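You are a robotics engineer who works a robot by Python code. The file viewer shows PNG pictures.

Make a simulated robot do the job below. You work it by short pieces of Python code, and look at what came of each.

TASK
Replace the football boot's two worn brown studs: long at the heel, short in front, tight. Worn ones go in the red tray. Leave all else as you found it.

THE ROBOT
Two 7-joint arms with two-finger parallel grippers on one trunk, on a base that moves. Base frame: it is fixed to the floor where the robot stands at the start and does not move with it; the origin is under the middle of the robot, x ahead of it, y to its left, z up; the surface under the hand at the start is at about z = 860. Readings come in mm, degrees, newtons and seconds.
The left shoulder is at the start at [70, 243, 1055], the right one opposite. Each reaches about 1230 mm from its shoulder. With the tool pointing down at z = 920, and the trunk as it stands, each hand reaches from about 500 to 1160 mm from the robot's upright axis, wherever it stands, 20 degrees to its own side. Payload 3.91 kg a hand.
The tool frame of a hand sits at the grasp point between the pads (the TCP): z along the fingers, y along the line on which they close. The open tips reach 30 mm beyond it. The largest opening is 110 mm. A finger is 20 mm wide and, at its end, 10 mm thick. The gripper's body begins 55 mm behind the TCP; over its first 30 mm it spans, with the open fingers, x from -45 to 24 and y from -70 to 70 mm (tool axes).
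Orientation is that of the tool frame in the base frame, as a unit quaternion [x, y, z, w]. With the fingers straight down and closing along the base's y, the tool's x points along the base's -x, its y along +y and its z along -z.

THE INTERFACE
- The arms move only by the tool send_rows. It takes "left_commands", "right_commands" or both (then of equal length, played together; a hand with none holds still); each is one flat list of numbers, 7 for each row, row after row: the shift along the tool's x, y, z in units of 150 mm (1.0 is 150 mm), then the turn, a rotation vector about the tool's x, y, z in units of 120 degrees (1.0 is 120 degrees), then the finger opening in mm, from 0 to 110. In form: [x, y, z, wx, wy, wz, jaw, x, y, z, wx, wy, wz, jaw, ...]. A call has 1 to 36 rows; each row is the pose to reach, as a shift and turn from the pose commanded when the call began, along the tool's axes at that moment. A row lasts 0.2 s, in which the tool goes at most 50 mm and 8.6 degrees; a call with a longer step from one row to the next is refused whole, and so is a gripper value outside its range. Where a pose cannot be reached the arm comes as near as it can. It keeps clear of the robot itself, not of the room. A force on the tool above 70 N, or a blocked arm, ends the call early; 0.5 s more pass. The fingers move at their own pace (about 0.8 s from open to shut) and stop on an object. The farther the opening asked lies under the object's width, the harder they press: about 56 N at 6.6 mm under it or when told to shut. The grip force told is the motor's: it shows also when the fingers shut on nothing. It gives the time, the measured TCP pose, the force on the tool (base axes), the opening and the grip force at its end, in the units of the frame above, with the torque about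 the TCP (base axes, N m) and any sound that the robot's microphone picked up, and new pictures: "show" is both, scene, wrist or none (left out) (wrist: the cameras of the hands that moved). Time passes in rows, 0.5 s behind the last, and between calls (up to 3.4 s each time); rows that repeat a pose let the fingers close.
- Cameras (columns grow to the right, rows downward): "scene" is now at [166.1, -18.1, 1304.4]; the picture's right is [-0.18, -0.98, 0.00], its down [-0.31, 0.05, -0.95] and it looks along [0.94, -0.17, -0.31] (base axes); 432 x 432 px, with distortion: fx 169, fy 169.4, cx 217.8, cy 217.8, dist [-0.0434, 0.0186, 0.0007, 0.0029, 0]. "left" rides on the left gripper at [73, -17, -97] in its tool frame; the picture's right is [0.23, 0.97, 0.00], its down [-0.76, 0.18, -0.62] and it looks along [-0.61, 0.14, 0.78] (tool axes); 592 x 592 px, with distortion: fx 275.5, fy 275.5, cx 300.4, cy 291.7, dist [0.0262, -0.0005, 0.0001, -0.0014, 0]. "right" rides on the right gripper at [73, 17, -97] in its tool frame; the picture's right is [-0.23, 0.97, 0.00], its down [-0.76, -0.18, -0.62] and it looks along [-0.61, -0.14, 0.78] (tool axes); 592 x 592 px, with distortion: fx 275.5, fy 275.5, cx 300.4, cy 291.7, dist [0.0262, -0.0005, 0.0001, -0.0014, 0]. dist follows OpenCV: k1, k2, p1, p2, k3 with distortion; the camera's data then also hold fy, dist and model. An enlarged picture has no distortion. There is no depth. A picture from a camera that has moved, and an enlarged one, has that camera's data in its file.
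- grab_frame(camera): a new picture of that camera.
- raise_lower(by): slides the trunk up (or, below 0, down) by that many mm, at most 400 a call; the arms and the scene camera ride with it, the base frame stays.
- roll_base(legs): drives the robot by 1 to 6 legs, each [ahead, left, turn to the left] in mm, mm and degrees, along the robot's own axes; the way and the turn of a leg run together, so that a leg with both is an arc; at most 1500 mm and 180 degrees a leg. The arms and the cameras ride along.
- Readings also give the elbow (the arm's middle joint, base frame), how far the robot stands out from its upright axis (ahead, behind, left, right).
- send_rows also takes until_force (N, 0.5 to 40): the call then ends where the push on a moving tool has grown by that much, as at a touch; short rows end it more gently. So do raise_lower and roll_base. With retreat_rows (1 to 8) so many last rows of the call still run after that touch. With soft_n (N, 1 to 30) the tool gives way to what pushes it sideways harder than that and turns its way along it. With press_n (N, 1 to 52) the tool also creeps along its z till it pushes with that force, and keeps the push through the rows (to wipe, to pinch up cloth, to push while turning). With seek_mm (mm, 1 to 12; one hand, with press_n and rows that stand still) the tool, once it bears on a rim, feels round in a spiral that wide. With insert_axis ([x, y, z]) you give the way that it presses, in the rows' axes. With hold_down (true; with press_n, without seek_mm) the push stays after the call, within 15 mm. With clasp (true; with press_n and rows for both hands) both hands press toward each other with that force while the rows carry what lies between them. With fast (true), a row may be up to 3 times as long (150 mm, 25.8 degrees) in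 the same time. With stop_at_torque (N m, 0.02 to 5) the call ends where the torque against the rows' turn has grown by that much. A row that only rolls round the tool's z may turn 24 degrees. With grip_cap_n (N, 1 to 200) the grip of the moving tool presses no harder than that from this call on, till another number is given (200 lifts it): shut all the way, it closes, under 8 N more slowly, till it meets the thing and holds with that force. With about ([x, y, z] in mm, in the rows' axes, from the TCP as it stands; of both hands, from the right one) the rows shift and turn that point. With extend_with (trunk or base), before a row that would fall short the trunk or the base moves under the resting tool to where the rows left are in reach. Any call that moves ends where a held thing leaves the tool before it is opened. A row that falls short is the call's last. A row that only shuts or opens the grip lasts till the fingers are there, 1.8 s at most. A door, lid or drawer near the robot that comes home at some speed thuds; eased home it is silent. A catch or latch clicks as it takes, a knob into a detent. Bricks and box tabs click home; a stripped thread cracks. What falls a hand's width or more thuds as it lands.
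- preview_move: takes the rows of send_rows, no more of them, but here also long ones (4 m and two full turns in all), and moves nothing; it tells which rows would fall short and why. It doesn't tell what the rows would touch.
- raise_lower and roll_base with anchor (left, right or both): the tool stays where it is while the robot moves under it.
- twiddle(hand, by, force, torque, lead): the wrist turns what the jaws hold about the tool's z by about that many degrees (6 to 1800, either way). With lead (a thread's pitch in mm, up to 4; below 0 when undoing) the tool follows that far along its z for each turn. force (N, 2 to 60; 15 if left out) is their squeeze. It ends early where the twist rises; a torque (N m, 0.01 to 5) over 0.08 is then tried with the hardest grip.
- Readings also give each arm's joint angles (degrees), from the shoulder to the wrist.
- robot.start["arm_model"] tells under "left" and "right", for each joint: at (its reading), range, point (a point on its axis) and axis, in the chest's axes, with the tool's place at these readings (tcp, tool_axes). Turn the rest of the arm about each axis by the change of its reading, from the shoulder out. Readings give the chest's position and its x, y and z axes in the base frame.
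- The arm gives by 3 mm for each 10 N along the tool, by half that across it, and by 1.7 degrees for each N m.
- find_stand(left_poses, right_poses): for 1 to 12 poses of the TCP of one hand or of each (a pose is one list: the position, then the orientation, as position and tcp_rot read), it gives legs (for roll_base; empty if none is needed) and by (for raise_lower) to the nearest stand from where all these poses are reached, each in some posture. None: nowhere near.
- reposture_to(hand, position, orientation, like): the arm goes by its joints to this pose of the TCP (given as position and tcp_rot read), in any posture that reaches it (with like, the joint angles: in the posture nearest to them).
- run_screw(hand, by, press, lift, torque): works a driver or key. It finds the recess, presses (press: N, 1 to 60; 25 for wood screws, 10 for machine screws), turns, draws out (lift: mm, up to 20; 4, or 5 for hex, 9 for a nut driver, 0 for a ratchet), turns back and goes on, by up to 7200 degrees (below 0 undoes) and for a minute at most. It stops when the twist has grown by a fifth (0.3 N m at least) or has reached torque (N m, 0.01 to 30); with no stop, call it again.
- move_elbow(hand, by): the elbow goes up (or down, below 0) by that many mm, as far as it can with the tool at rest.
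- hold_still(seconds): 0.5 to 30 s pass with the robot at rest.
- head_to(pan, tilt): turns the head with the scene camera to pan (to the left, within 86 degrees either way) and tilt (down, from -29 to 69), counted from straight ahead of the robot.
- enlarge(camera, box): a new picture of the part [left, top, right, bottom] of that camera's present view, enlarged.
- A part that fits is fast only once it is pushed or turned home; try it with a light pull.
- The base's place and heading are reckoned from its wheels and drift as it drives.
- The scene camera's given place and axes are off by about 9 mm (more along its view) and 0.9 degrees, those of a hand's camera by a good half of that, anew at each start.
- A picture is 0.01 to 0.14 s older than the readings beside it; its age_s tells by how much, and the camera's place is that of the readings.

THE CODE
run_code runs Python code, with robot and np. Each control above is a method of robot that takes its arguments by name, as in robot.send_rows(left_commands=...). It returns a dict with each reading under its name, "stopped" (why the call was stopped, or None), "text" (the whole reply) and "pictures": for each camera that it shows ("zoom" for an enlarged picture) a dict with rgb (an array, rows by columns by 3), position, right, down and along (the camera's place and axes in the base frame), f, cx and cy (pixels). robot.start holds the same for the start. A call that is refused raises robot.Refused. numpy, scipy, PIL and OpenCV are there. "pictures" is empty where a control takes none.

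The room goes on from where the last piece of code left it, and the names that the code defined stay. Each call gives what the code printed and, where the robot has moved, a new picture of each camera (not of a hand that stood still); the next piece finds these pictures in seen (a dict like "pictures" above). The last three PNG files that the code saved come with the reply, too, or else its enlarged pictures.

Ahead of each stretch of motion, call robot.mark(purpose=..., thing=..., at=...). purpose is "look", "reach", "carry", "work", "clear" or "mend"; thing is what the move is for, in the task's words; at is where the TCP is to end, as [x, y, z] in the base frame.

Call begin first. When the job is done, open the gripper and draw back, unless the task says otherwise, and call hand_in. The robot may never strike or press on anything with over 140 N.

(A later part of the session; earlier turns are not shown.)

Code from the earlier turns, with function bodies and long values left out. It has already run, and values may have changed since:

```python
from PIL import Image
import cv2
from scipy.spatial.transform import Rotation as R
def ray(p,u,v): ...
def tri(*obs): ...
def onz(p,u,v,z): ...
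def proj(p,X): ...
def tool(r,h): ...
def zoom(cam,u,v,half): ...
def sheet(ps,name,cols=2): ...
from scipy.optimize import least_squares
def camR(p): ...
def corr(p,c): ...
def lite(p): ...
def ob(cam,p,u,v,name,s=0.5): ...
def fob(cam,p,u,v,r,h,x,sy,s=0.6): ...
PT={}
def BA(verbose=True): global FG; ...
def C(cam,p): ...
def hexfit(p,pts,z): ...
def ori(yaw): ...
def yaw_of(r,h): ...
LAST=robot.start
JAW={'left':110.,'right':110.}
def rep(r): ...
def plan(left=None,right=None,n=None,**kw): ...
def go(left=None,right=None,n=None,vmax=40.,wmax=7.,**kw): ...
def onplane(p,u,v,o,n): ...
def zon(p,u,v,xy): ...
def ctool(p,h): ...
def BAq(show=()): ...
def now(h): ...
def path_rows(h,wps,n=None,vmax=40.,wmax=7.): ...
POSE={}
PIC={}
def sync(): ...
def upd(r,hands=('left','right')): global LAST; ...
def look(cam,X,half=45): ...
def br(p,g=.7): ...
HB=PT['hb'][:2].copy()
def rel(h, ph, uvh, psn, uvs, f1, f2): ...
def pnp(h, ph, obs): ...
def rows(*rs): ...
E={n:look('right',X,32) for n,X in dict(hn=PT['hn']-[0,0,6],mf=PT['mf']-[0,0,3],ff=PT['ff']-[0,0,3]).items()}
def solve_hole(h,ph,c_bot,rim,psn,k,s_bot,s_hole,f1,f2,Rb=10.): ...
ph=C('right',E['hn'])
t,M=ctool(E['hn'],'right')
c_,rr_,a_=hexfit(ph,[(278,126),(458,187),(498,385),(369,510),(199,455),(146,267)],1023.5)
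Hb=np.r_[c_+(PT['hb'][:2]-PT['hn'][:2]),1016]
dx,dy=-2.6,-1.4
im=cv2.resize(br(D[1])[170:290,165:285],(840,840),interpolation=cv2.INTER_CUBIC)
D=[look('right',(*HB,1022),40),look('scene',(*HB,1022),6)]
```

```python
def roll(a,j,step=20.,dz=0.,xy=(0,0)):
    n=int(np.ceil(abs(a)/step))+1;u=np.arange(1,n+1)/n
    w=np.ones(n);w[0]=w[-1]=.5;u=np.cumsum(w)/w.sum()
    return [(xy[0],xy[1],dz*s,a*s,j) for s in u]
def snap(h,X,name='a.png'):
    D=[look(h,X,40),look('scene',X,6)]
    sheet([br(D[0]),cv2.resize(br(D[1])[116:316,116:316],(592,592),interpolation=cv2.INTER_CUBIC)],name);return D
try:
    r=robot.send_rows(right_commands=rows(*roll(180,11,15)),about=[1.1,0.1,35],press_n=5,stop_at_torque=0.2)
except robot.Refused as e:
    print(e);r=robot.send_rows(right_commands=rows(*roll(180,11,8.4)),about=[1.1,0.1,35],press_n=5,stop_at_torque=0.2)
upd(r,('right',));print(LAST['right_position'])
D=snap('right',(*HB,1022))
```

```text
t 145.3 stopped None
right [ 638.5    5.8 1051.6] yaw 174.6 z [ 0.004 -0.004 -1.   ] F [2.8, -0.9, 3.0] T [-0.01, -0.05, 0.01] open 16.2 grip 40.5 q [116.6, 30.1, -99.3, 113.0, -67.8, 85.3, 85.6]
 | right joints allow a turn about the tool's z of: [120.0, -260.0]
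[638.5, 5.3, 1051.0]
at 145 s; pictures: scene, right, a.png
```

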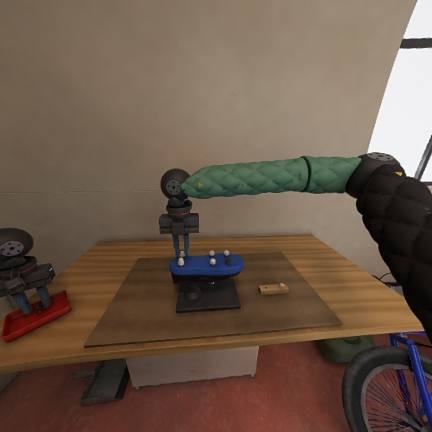

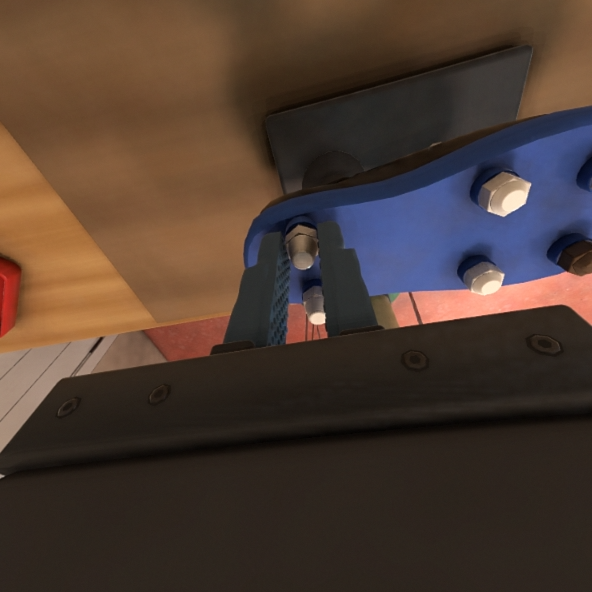

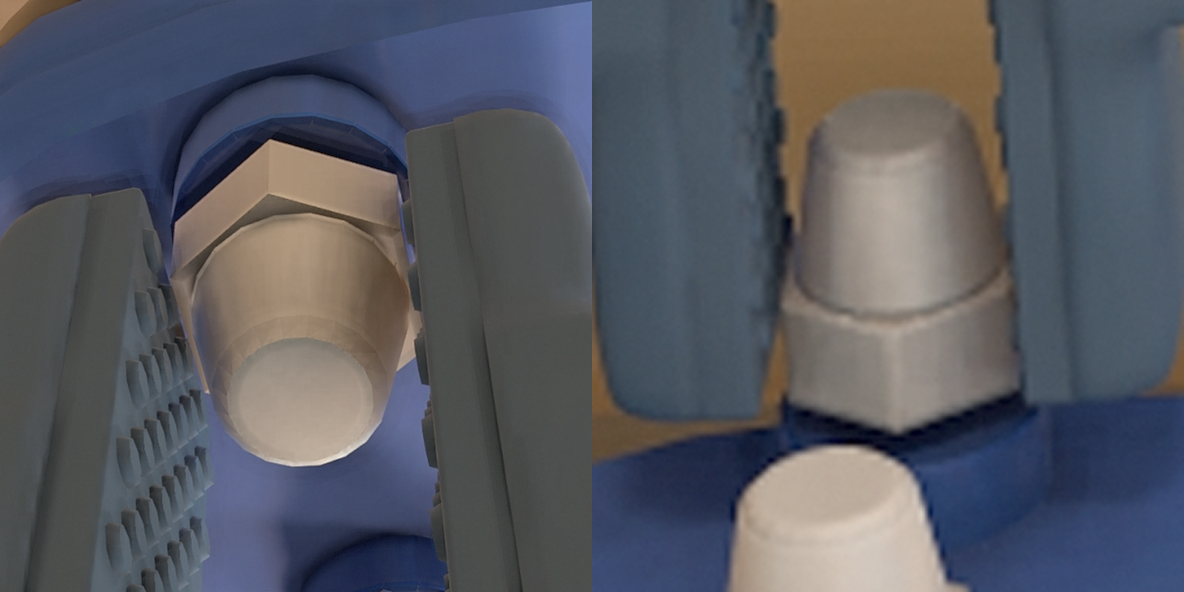

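```python
p=np.array([1.2,0.1]);P=0.8
def orbit(a): 
    c,s=np.cos(np.radians(a)),np.sin(np.radians(a));return p-np.array([[c,-s],[s,c]])@p
rs=[(*orbit(a),0.3+P*a/360,a,11) for a in(12,30,48,60)]
rs+=[(*rs[-1][:4],24)]
rs+=[(*p,0.3,54,24)]
rs+=[(*p,0.3,54+a[3],24) for a in roll(-294,24,23)]
rs+=[(*p,0.3,-240,12)]
rs+=[(*p,0.3+a[2],-240+a[3],12) for a in roll(300,12,23.5,dz=P*300/360+0.3)]
print(len(rs))
r=upd(robot.send_rows(right_commands=rows(*rs),stop_at_torque=0.15),('right',));print(LAST['right_position']);JAW['right']=12
D=snap('right',(*HB,1022))
```

```text
35
t 153.6 stopped None
right [ 639.9    6.1 1048. ] yaw 114.2 z [-0.001 -0.006 -1.   ] F [2.2, -1.8, 0.2] T [-0.02, -0.15, 0.06] open 16.1 grip 31.9 q [122.7, 28.8, -106.7, 113.0, -64.2, 79.7, 143.4]
 | right joints allow a turn about the tool's z of: [60.0, -320.0]
[639.5, 5.5, 1047.2]
at 154 s; pictures: scene, right, a.png
```

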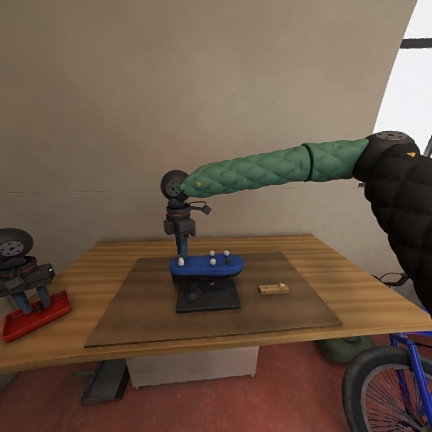

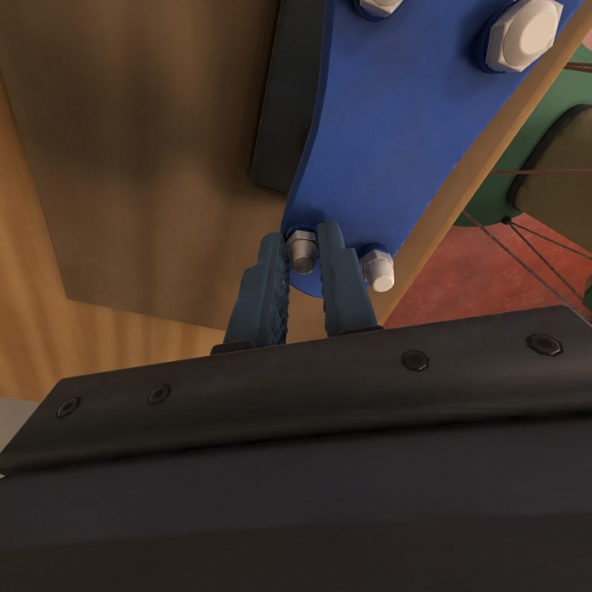

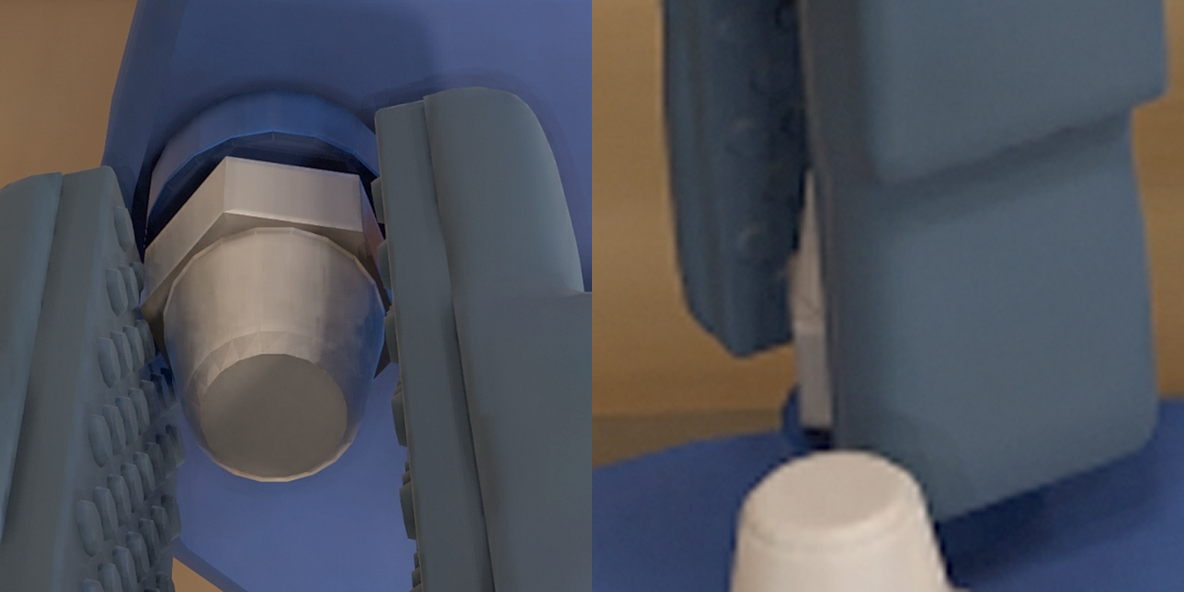

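```python
def gapfit(h,ph,rim,bot,top,a0=0,Rb=9.2):
    t,M=ctool(ph,h);pc=C(h,ph)
    def cor(x,a,z): return t+M@[x[0]+9.24*np.cos(np.radians(a+x[3])),x[1]+9.24*np.sin(np.radians(a+x[3])),z]
    def f(x):
        out=[]
        for a,u,v in bot: out+=list((proj(pc,cor(x,a,x[2]))-[u,v])/pc['f']*150)
        for a,u,v in top: out+=list((proj(pc,cor(x,a,x[2]-x[5]))-[u,v])/pc['f']*150)
        for u,v in rim:
            o,d=ray(pc,u,v);o=M.T@(o-t);d=M.T@d;q=o+d*(x[2]+x[4]-o[2])/d[2];out.append(np.linalg.norm(q[:2]-x[:2])-Rb)
        return np.array(out+[x[0]*.3])
    so=least_squares(f,[0,0,31,a0,1,7.]);x=so.x
    print('axis',x[:2].round(2),'hex bottom z',x[2].round(2),'roll',x[3].round(1),'gap',x[4].round(2),'hex h',x[5].round(2),'maxres',np.abs(so.fun).max().round(2));return x
gapfit('right',D[0],[(160,215),(180,175),(225,143),(272,132),(320,138),(355,158)],[(0,225,156),(60,359,174),(-60,143,268)],[(0,224,211),(60,362,230),(-60,140,316)],-15)
# a seated stud, for comparison (worn heel stud before it was turned is gone; use the white heel stud)
ph=E['hn'];t,M=ctool(ph,'right');pc=C('right',ph)
cb=np.mean([onz(pc,u,v,1023.5) for u,v in[(278,126),(458,187),(498,385),(369,510),(199,455),(146,267)]],0)
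zb=zon(pc,288,96,onz(pc,278,126,1023.5));print(zb,[np.linalg.norm(onz(pc,u,v,zb)[:2]-cb[:2]).round(2) for u,v in[(200,165),(240,115),(340,88),(400,107),(450,147),(480,192)]])
```

```text
axis [-0.15  0.3 ] hex bottom z 29.02 roll -11.6 gap 2.61 hex h 7.31 maxres 0.44
1015.5 [np.float64(8.59), np.float64(9.04), np.float64(9.09), np.float64(8.99), np.float64(8.91), np.float64(8.82)]
at 154 s; pictures: none, as the robot has not moved
```

```python
def regrip(h,a,j,dz=0.,dxy=(0,0),op=24):
    t,M=POSE[h];d=M.T@np.array([dxy[0],dxy[1],0.])
    rs=[(0,0,0,0,op),(d[0],d[1],dz,np.sign(a)*6,op)]+[(d[0],d[1],dz,np.sign(a)*6+x[3],op) for x in roll(a-np.sign(a)*6,op,23.5)]+[(d[0],d[1],dz,a,j)]
    JAW[h]=j;return robot.send_rows(**{h+'_commands':rows(*rs)})
def stroke(h,a,dz,tq,step=22.):
    return robot.send_rows(**{h+'_commands':rows(*roll(a,JAW[h],step,dz=dz))},stop_at_torque=tq)
regrip('right',-300,13.3,dz=-0.6,dxy=(0.3,-0.25))
r=upd(stroke('right',300,0.65,0.12),('right',));print(LAST['right_position'])
D=snap('right',(*HB,1022))
```

```text
t 161.5 stopped None
right [ 639.6    5.1 1047.3] yaw 114.5 z [-0.002 -0.002 -1.   ] F [0.5, 0.7, 2.1] T [0.03, -0.02, 0.0] open 14.9 grip 11.5 q [121.9, 29.0, -105.9, 112.9, -64.4, 80.1, 143.2]
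 | right joints allow a turn about the tool's z of: [60.0, -320.0]
[639.0, 6.6, 1047.8]
at 161 s; pictures: scene, a.png
```

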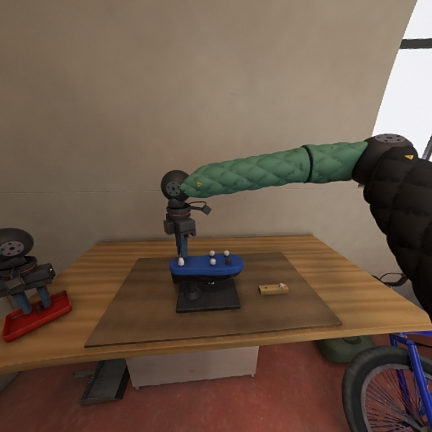

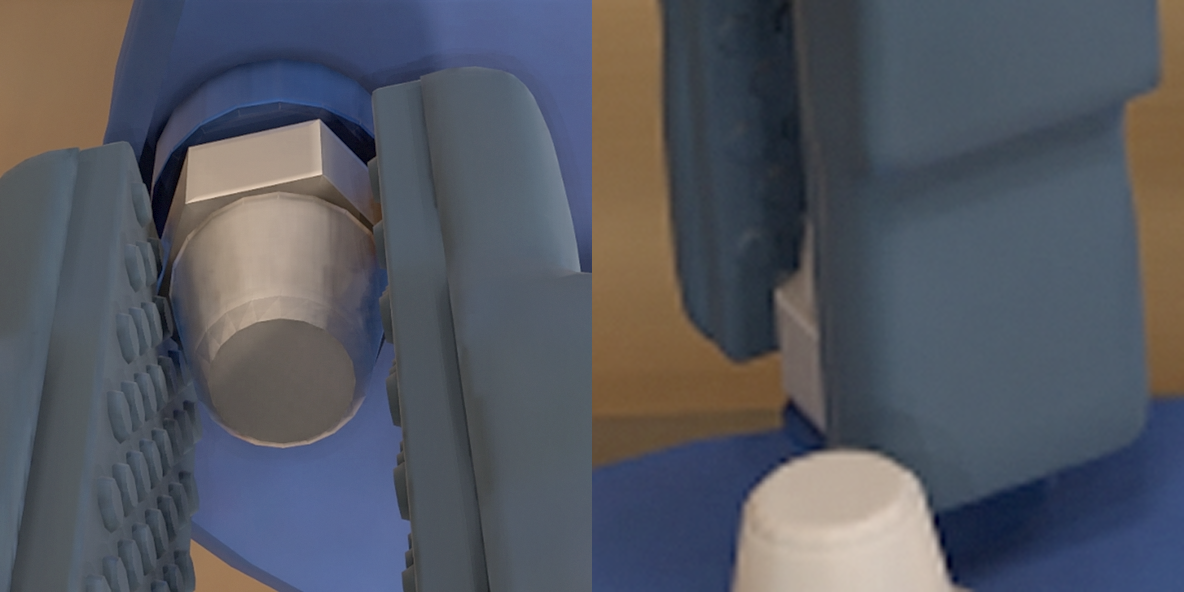

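```python
gapfit('right',D[0],[(163,180),(185,146),(230,111),(280,102),(325,108),(360,128)],[(0,188,146),(60,321,119)],[(0,186,203),(60,323,176),(120,374,226)],-35)
Z=look('right',(*HB,1020),25);Z2=look('scene',(*HB,1022),8)
sheet([br(Z,.55),br(Z2,.55)],'a.png')
```

```text
axis [-4.34 -1.15] hex bottom z 40.49 roll -33.1 gap 1.93 hex h 7.09 maxres 2.17
at 161 s; pictures: a.png
```

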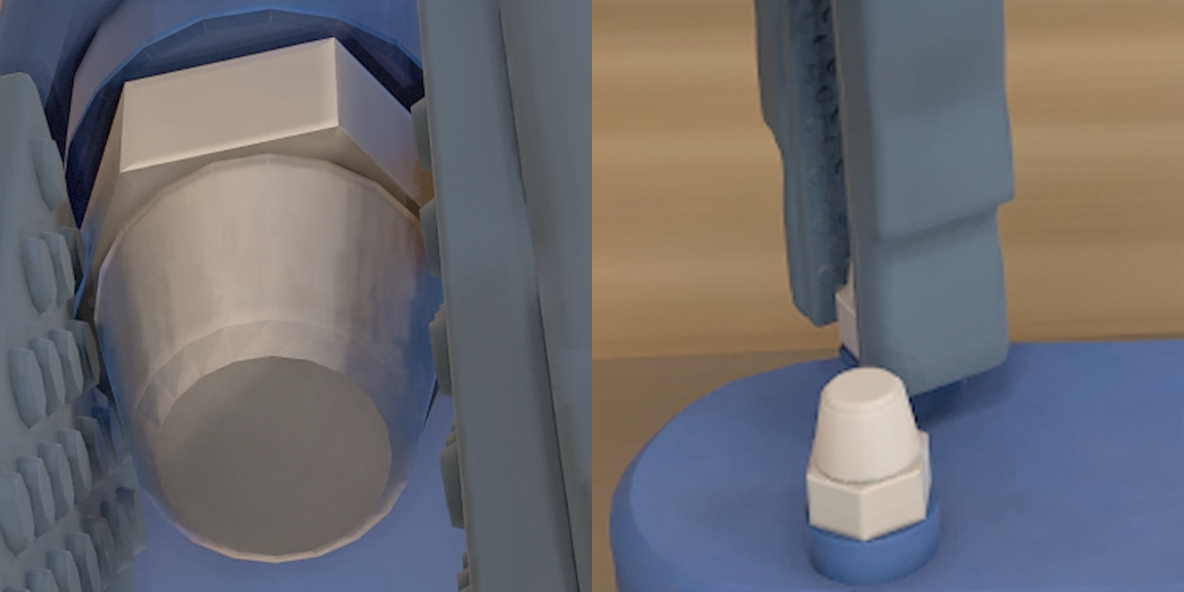

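```python
regrip('right',-275,11.5,dz=-0.6)
sync();print(robot.grab_frame(camera='right').get('right_opening'))
G0=look('right',(*HB,1022),40)
r=upd(stroke('right',290,0.6,0.12),('right',));print(LAST['right_position'])
D=[G0,look('right',(*HB,1022),40)];sheet([br(p) for p in D],'a.png')
```

```text
None
t 169.8 stopped None
right [ 639.7    4.9 1048.4] yaw 99.5 z [-0.003 -0.001 -1.   ] F [-3.4, -0.5, -1.3] T [-0.01, 0.06, 0.0] open 16.6 grip 33.0 q [123.8, 28.5, -108.1, 112.9, -63.1, 78.6, 157.5]
 | right joints allow a turn about the tool's z of: [40.0, -330.0]
[639.1, 6.3, 1047.6]
at 170 s; pictures: scene, right, a.png
```

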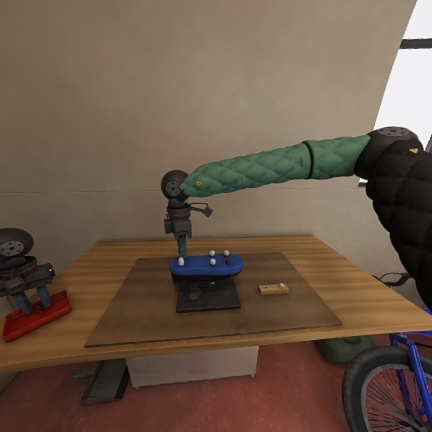

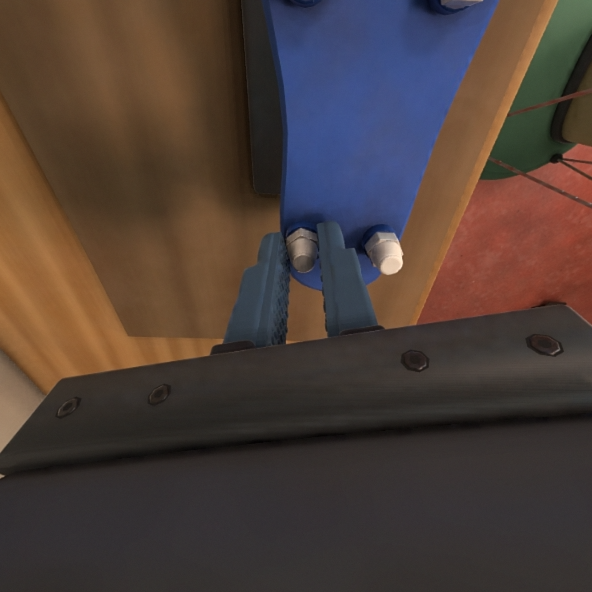

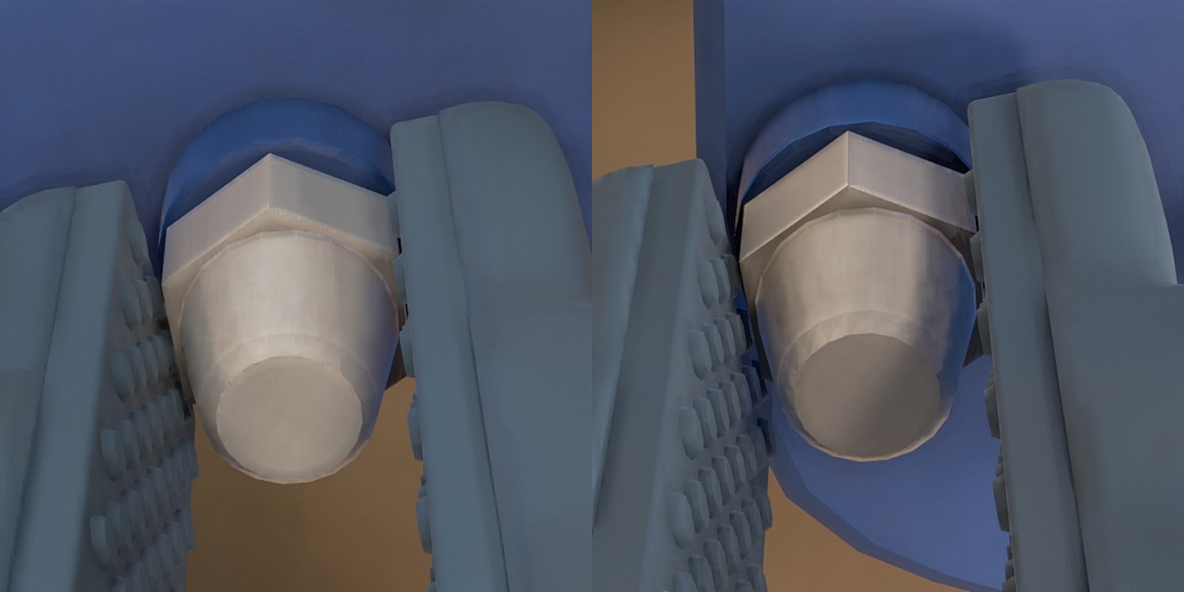

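```python
regrip('right',-300,11.5,dz=-0.5)
G0=look('right',(*HB,1022),40)
r=upd(stroke('right',300,0.6,0.12),('right',));print(LAST['right_position'])
D=[G0,look('right',(*HB,1022),40)];sheet([br(p) for p in D],'a.png')
```

```text
t 178.0 stopped None
right [ 640.4    5.5 1047.7] yaw 99.5 z [ 0.005 -0.005 -1.   ] F [-0.5, -1.1, 0.9] T [0.01, -0.03, 0.04] open 16.6 grip 32.5 q [123.2, 28.6, -107.5, 113.0, -63.8, 79.0, 157.9]
 | right joints allow a turn about the tool's z of: [40.0, -330.0]
[638.6, 6.7, 1047.2]
at 178 s; pictures: scene, a.png
```

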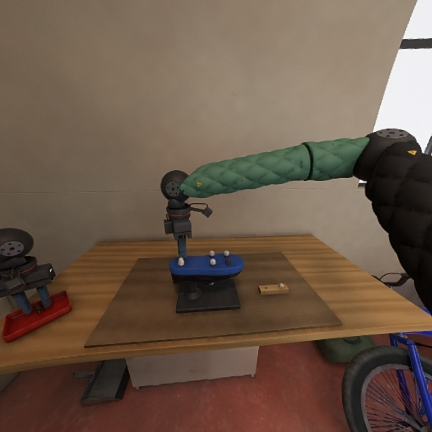

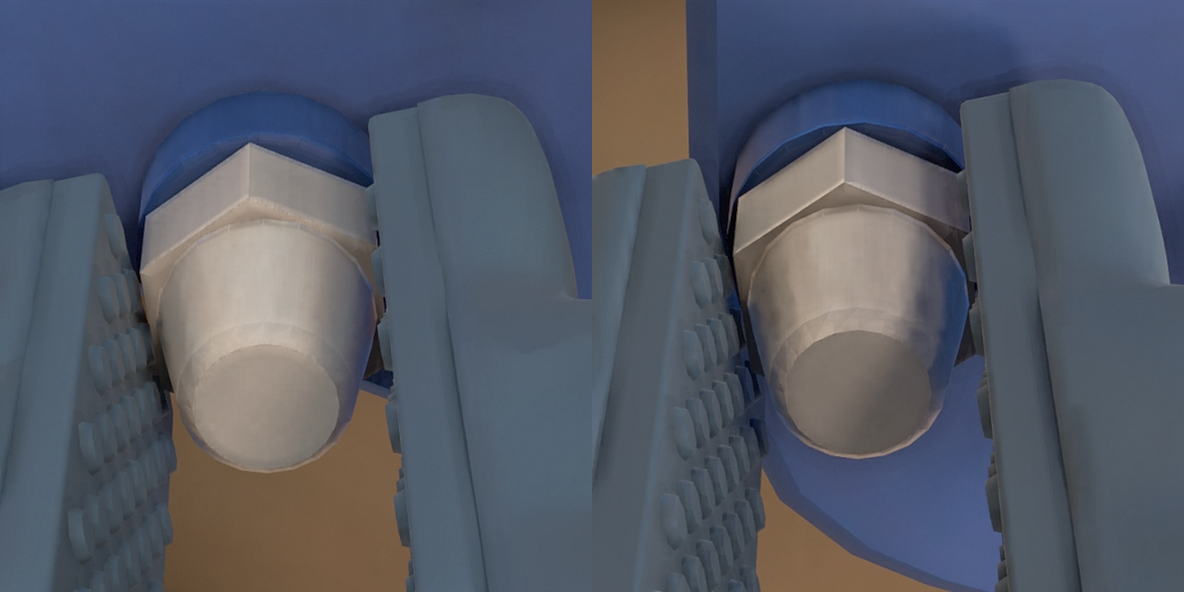

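```python
regrip('right',-300,11.5,dz=-0.5)
G0=look('right',(*HB,1022),40)
r=upd(stroke('right',300,0.5,0.1,step=12),('right',));print(LAST['right_position'])
D=[G0,look('right',(*HB,1022),40)];sheet([br(p) for p in D],'a.png')
```

```text
t 184.2 stopped stopped in row 5 (right hand): the torque grew by the amount asked; the commanded pose is now the measured one
right [ 638.4    5.5 1047.4] yaw 12.6 z [-0.004 -0.008 -1.   ] F [-2.2, -1.3, 1.1] T [0.01, 0.03, -0.02] open 16.3 grip 31.2 q [99.9, 30.0, -80.5, 112.9, -76.5, 100.0, -107.8]
 | right joints allow a turn about the tool's z of: [320.0, -60.0]
 | stopped in row 5 (right hand): the torque grew by the amount asked; the commanded pose is now the measured one
[637.4, 6.1, 1047.7]
at 184 s; pictures: scene, right, a.png
```

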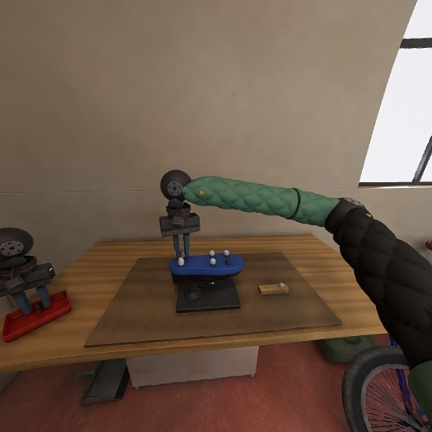

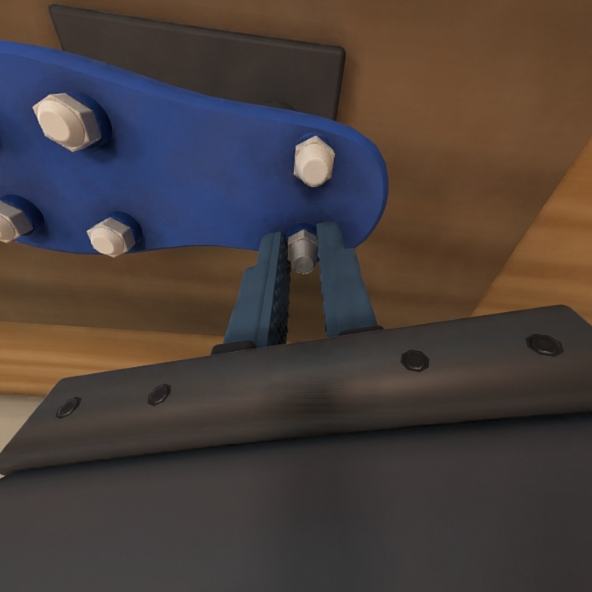

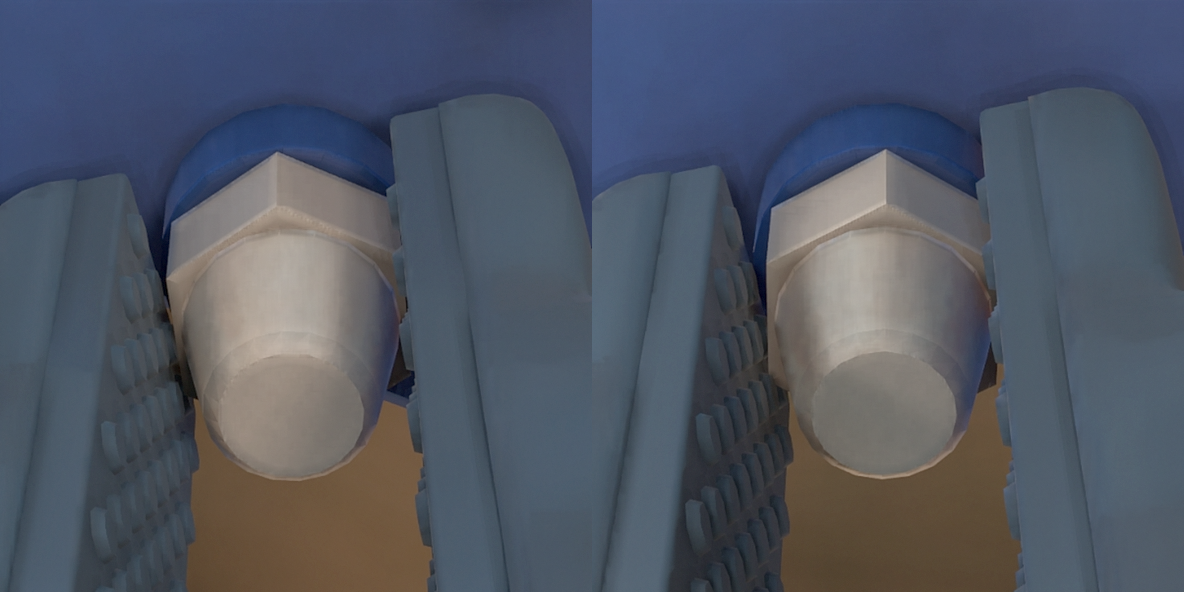

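```python
robot.mark(purpose='work',thing='tighten the long new heel stud',at=[639.3,6,1047.6])
JAW['right']=0
r=upd(robot.send_rows(right_commands=rows((0,0,0,0,0),*[(0,0,0,w,0) for w in(3,6,9,12,15)]),stop_at_torque=0.45),('right',))
D=[look('right',(*HB,1022),40),look('scene',(*HB,1022),8)];sheet([br(p) for p in D],'a.png')
```

```text
t 185.7 stopped stopped in row 5 (right hand): the torque grew by the amount asked; the commanded pose is now the measured one
right [ 638.7    6.1 1047.5] yaw 5.9 z [ 0.    -0.012 -1.   ] F [-0.2, -0.5, 2.0] T [-0.02, 0.03, 0.03] open 16.1 grip 55.8 q [100.2, 29.9, -80.8, 113.0, -76.6, 100.0, -100.9]
 | right joints allow a turn about the tool's z of: [310.0, -70.0]
 | stopped in row 5 (right hand): the torque grew by the amount asked; the commanded pose is now the measured one
at 186 s; pictures: scene, right, a.png
```

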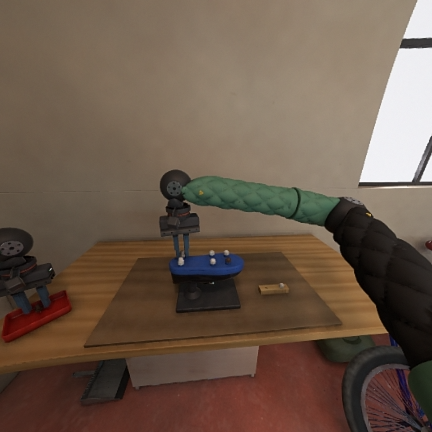

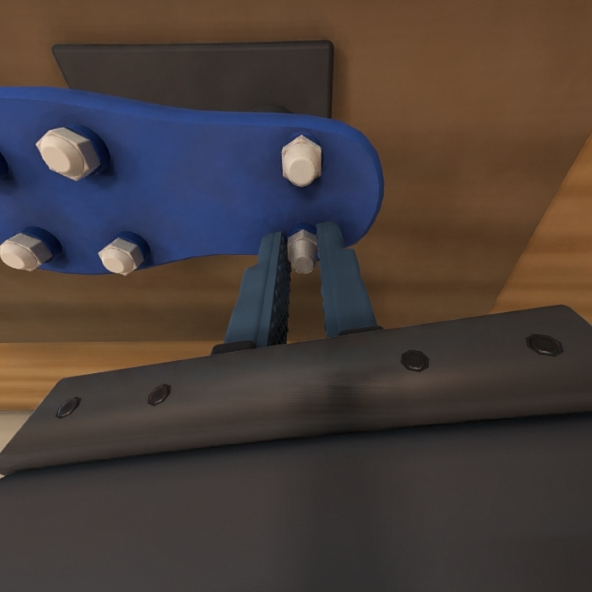

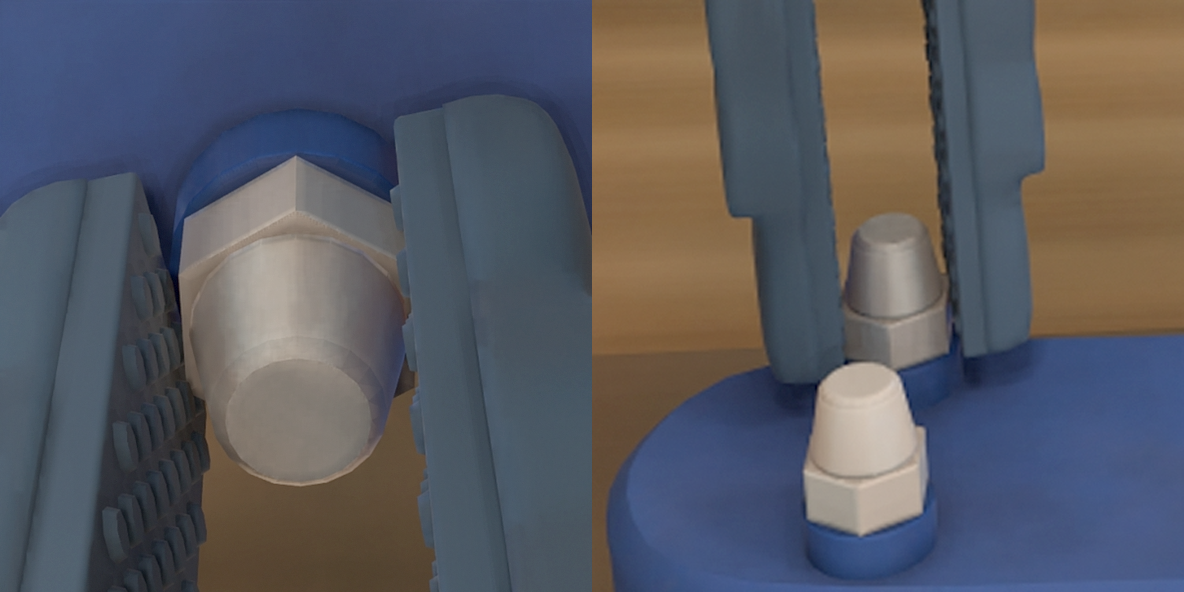

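```python
Z=look('scene',(*HB,1020),4)
im=cv2.resize(br(Z,.6),(864,864),interpolation=cv2.INTER_CUBIC);Image.fromarray(im).save('b.png')
print(rel('right',D[0],(295,210),D[1],(298,324),(256,383),(372,357)))
print(rel('right',D[0],(296,156),D[1],(301,371),(256,383),(372,357)))
pc=C('right',D[0]);t,M=ctool(D[0],'right')
def hexroll(h,ph,pts,z):
    t,M=ctool(ph,h);pc=C(h,ph);P=[]
    for u,v in pts:
        o,d=ray(pc,u,v);o=M.T@(o-t);d=M.T@d;P.append((o+d*(z-o[2])/d[2])[:2])
    return np.array(P).round(2)
print(hexroll('right',D[0],[(295,210),(179,278)],22.5))
```

```text
(array([ 8.5 ,  1.68, 22.54]), array([-0.04,  0.01, -0.04,  0.01]))
(array([ 8.31,  1.8 , 30.6 ]), array([ 0., -0.,  0., -0.]))
[[ 8.52  1.72]
 [ 5.39 -6.72]]
at 186 s; pictures: b.png
```

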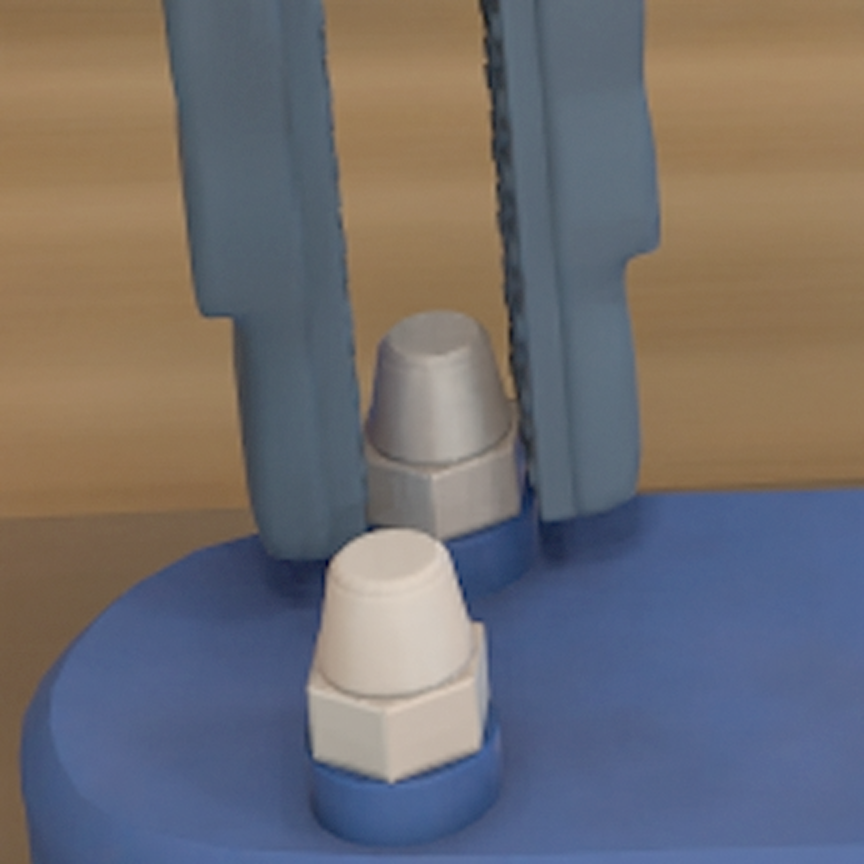

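```python
Za=look('right',(*HB,1021),25);Zb=look('right',PT['hn']-[0,0,8],32)
sheet([br(Za),br(Zb)],'a.png')
```

```text
at 186 s; pictures: a.png
```

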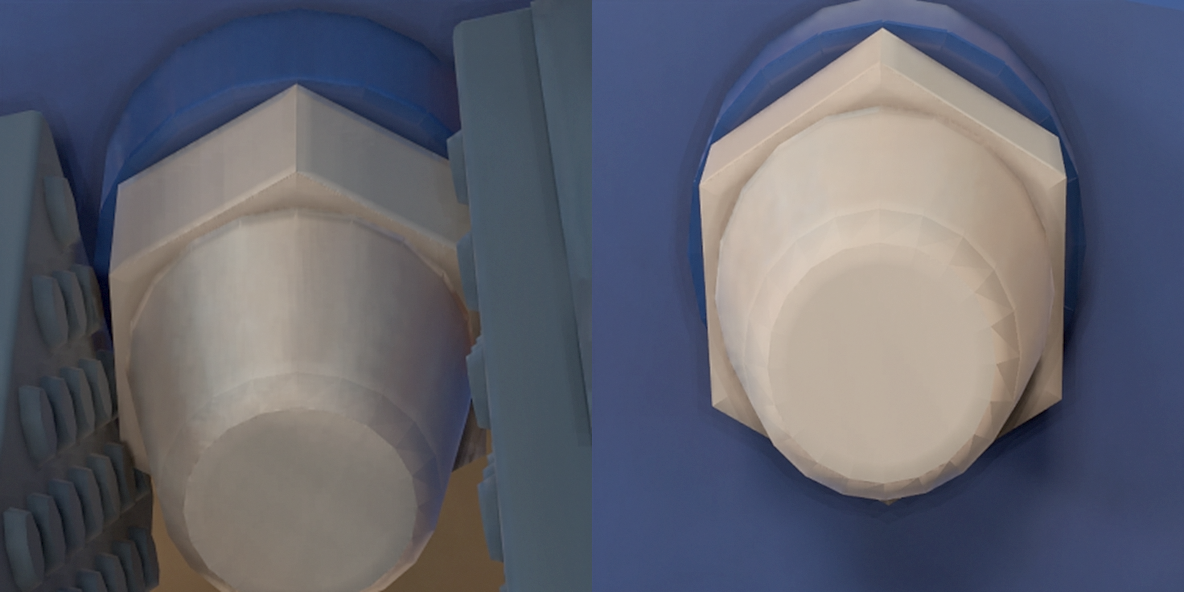

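```python
def edge(ph,h,a,b,z):
    pc=C(h,ph);d=onz(pc,*b,z)[:2]*1.0-onz(pc,*a,z)[:2]
    o1,d1=ray(pc,*a);o2,d2=ray(pc,*b);d=(o2+d2*(z-o2[2])/d2[2]-o1-d1*(z-o1[2])/d1[2])[:2]
    return round((np.degrees(np.arctan2(d[1],d[0]))+30)%60-30,1),np.linalg.norm(d).round(2)
print('new',edge(Za,'right',(297,171),(110,279),1023.5),edge(Za,'right',(297,84),(118,185),1016.3))
print('hn',edge(Zb,'right',(289,60),(107,182),1023.5),edge(Zb,'right',(289,60),(475,175),1023.5),edge(Zb,'right',(120,405),(107,182),1023.5))
```

```text
new (np.float64(-3.8), np.float64(9.19)) (np.float64(-4.9), np.float64(9.03))
hn (np.float64(-5.8), np.float64(9.04)) (np.float64(-5.4), np.float64(9.03)) (np.float64(-5.5), np.float64(9.14))
at 186 s; pictures: none, as the robot has not moved
```

```python
r=upd(robot.send_rows(right_commands=rows(*[(0,0,0,w,0) for w in(1,2,2.8,3.5)]),stop_at_torque=0.55),('right',))
Za=look('right',(*HB,1021),25);Zb=look('right',PT['hn']-[0,0,8],32)
sheet([br(Za),br(Zb)],'a.png')
```

```text
t 186.7 stopped None
right [ 638.9    5.7 1046.8] yaw 3.4 z [-0.002 -0.014 -1.   ] F [1.3, -1.8, 0.5] T [0.07, -0.03, 0.49] open 16.1 grip 56.3 q [100.3, 29.9, -80.9, 113.0, -76.6, 100.0, -98.5]
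 | right joints allow a turn about the tool's z of: [310.0, -70.0]
at 187 s; pictures: scene, a.png
```

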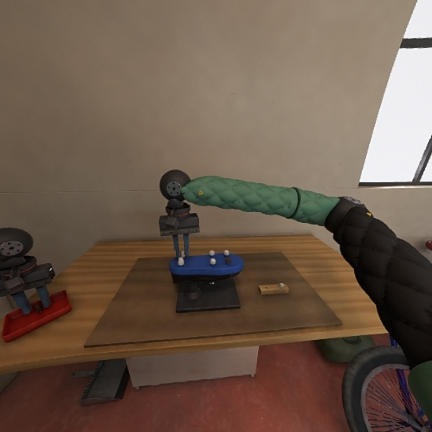

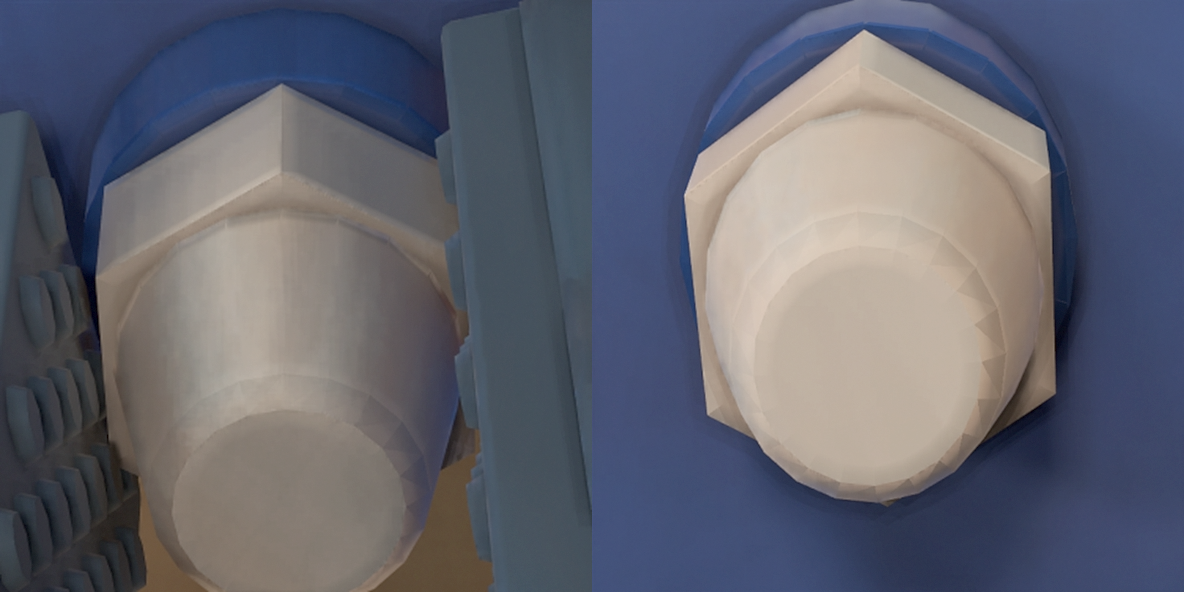

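```python
def sync():
    for h in('left','right'):
        t,M,p=now(h);t2,M2=tool(LAST,h)
        if np.linalg.norm(t-t2)<4: t=(t+t2)/2;M=R.from_matrix([M,M2]).mean().as_matrix()
        POSE[h]=(t,M);PIC[h]=p
def path_rows(h,wps,n=None,vmax=40.,wmax=7.,y0=None):
    from scipy.interpolate import PchipInterpolator
    t,M=POSE[h];Rc=R.from_matrix(M);yw=np.degrees(np.arctan2(-M[1,0],-M[0,0]))
    yw+=360*np.round((wps[0][1]-yw)/360)
    tilt=(ori(yw).inv()*Rc).as_rotvec()
    pts=np.array([np.r_[t,yw,JAW[h]]]+[np.r_[p,y,j] for p,y,j in wps]);d=np.diff(pts,axis=0)
    L=np.maximum(np.maximum(np.linalg.norm(d[:,:3],axis=1)/vmax,np.abs(d[:,3])/wmax),1e-3);s=np.r_[0,np.cumsum(L)]
    if n is None: n=max(2,int(np.ceil(s[-1]*1.45))+1)
    w=np.minimum(np.minimum(np.arange(1,n+1),np.arange(n,0,-1))/3.5,1);u=np.cumsum(w)/w.sum()
    Q=PchipInterpolator(s,pts)(u*s[-1]);out=[];prev=np.zeros(3)
    for q,uu in zip(Q,u):
        v=(Rc.inv()*ori(q[3])*R.from_rotvec(tilt*(1-uu))).as_rotvec();a=np.linalg.norm(v)
        if a>1e-6:
            v2=v*(a-2*np.pi)/a
            if np.linalg.norm(v2-prev)<np.linalg.norm(v-prev): v=v2
        prev=v;out.append(np.r_[M.T@(q[:3]-t)/150,np.degrees(v)/120,np.clip(q[4],0,110)])
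    return np.array(out)
def showplan(c):
    for h in('left','right'):
        if h+'_commands' not in c: continue
        Q=np.array(c[h+'_commands']).reshape(-1,7);t,M=POSE[h];P=t+(Q[:,:3]*150)@M.T;Rs=R.from_rotvec(np.radians(Q[:,3:6]*120))
        print(h,np.c_[P,Q[:,5]*120].round(0).astype(int).tolist(),'step',np.linalg.norm(np.diff(P,axis=0),axis=1).max().round(1),np.degrees((Rs[:-1].inv()*Rs[1:]).magnitude()).max().round(1))
robot.mark(purpose='clear',thing='long new heel stud',at=[639,6,1075])
r=upd(robot.send_rows(right_commands=rows((0,0,0,-0.5,26))),('right',));JAW['right']=26
FB=np.array([584.2,-130.5]);NS=PT['newS'][:2].copy()
tl=POSE['left'][0];tr=POSE['right'][0]
Lw=[((tl[0],tl[1],950),18,30),((635,380,1050),-30,30),((610,100,1098),-110,28),((588,-100,1088),-172,26),((*FB,1066),-185.5,26)]
Rw=[((tr[0],tr[1],1080),3,26),((628,-70,1095),0,26),((598,-270,1075),-4,26),((588,-325,1000),-5.5,26),((*NS,938),-5.5,26)]
c=plan(Lw,Rw,n=35);showplan(c);print(robot.preview_move(**c)['text'])
```

```text
t 187.5 stopped None
right [ 638.6    6.  1047.8] yaw 2.9 z [-0.001 -0.015 -1.   ] F [0.0, -0.3, -0.4] T [0.01, -0.03, -0.02] open 25.7 grip 0.0 q [100.4, 29.9, -81.0, 112.9, -76.5, 100.0, -98.2]
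 | right joints allow a turn about the tool's z of: [310.0, -70.0]
left [[644, 454, 921, 0], [644, 454, 943, 1], [644, 453, 963, 4], [643, 449, 982, 8], [642, 441, 999, 14], [641, 431, 1014, 21], [639, 418, 1026, 29], [638, 405, 1036, 37], [636, 391, 1045, 44], [635, 377, 1051, 51], [633, 361, 1058, 58], [631, 343, 1064, 64], [630, 323, 1069, 71], [628, 300, 1075, 77], [626, 276, 1080, 84], [623, 251, 1084, 90], [621, 226, 1088, 97], [619, 200, 1091, 103], [617, 174, 1094, 110], [615, 149, 1096, 116], [612, 125, 1097, 123], [610, 102, 1098, 129], [608, 80, 1098, 136], [606, 58, 1098, 142], [603, 35, 1097, 149], [601, 13, 1097, 155], [598, -9, 1096, 162], [596, -30, 1094, 168], [594, -51, 1093, 175], [591, -71, 1091, 181], [589, -89, 1089, 188], [587, -106, 1086, 194], [586, -119, 1077, 200], [585, -127, 1070, 203], [584, -130, 1066, 205]] step 26.2 7.9
right [[639, 6, 1053, 0], [639, 6, 1063, 0], [639, 6, 1076, 0], [638, 5, 1082, 0], [637, -4, 1087, 0], [635, -19, 1090, 1], [633, -37, 1093, 2], [630, -55, 1095, 2], [628, -71, 1095, 3], [626, -86, 1095, 3], [624, -101, 1095, 4], [621, -116, 1094, 4], [619, -131, 1093, 4], [617, -147, 1092, 5], [615, -162, 1091, 5], [612, -178, 1090, 5], [610, -193, 1088, 5], [608, -207, 1087, 6], [606, -221, 1085, 6], [604, -235, 1082, 6], [602, -248, 1080, 6], [600, -260, 1078, 7], [598, -270, 1075, 7], [596, -281, 1070, 7], [594, -292, 1060, 8], [592, -303, 1048, 8], [591, -313, 1034, 8], [589, -320, 1020, 8], [588, -324, 1006, 8], [588, -325, 992, 8], [587, -326, 979, 8], [587, -326, 964, 8], [587, -327, 951, 8], [587, -327, 942, 8], [587, -327, 938, 8]] step 18.7 0.7
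every row is in reach
at 188 s; pictures: scene, right
```

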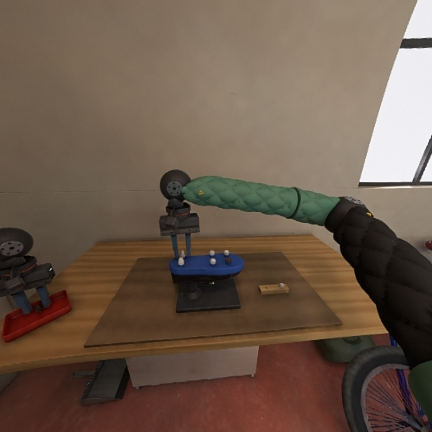

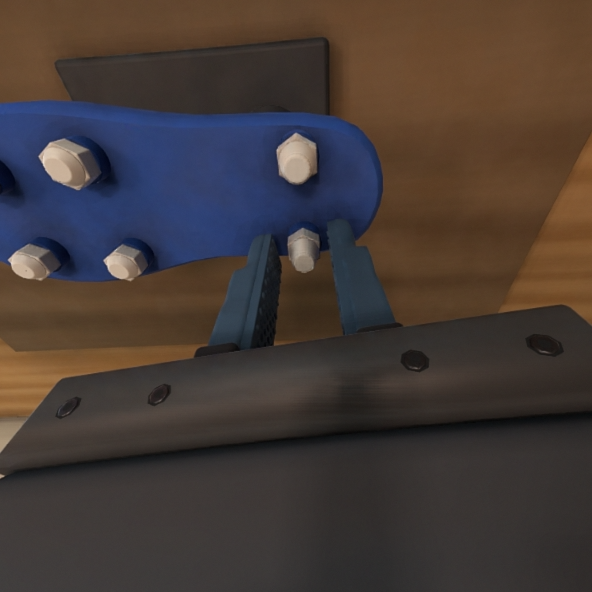

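```python
robot.mark(purpose='reach',thing='worn brown front stud (left hand), short new stud (right hand)',at=[584.2,-130.5,1048])
r=go(Lw,Rw,n=35)
D=[look('left',(*FB,1022),40),look('right',(*NS,892),40),look('scene',(*FB,1030),8),look('scene',(*NS,900),8)]
sheet([br(p) for p in D],'a.png')
```

```text
t 195.7 stopped None
left [ 583.9 -130.8 1065.4] yaw 174.6 z [ 0.     0.004 -1.   ] F [0.7, -0.3, -0.3] T [0.03, -0.02, 0.02] open 25.9 grip 0.0 q [100.9, 16.9, -78.8, 110.5, 104.5, -99.6, -89.6]
right [ 586.2 -325.6  934.6] yaw -5.5 z [ 0.003 -0.    -1.   ] F [-0.3, -0.1, 0.0] T [0.02, -0.02, 0.01] open 25.7 grip 0.0 q [94.8, 69.2, -86.6, 129.0, -84.3, 94.8, -114.4]
 | left joints allow a turn about the tool's z of: [80.0, -300.0]
 | right joints allow a turn about the tool's z of: [280.0, -50.0]
at 196 s; pictures: scene, right, left, a.png
```

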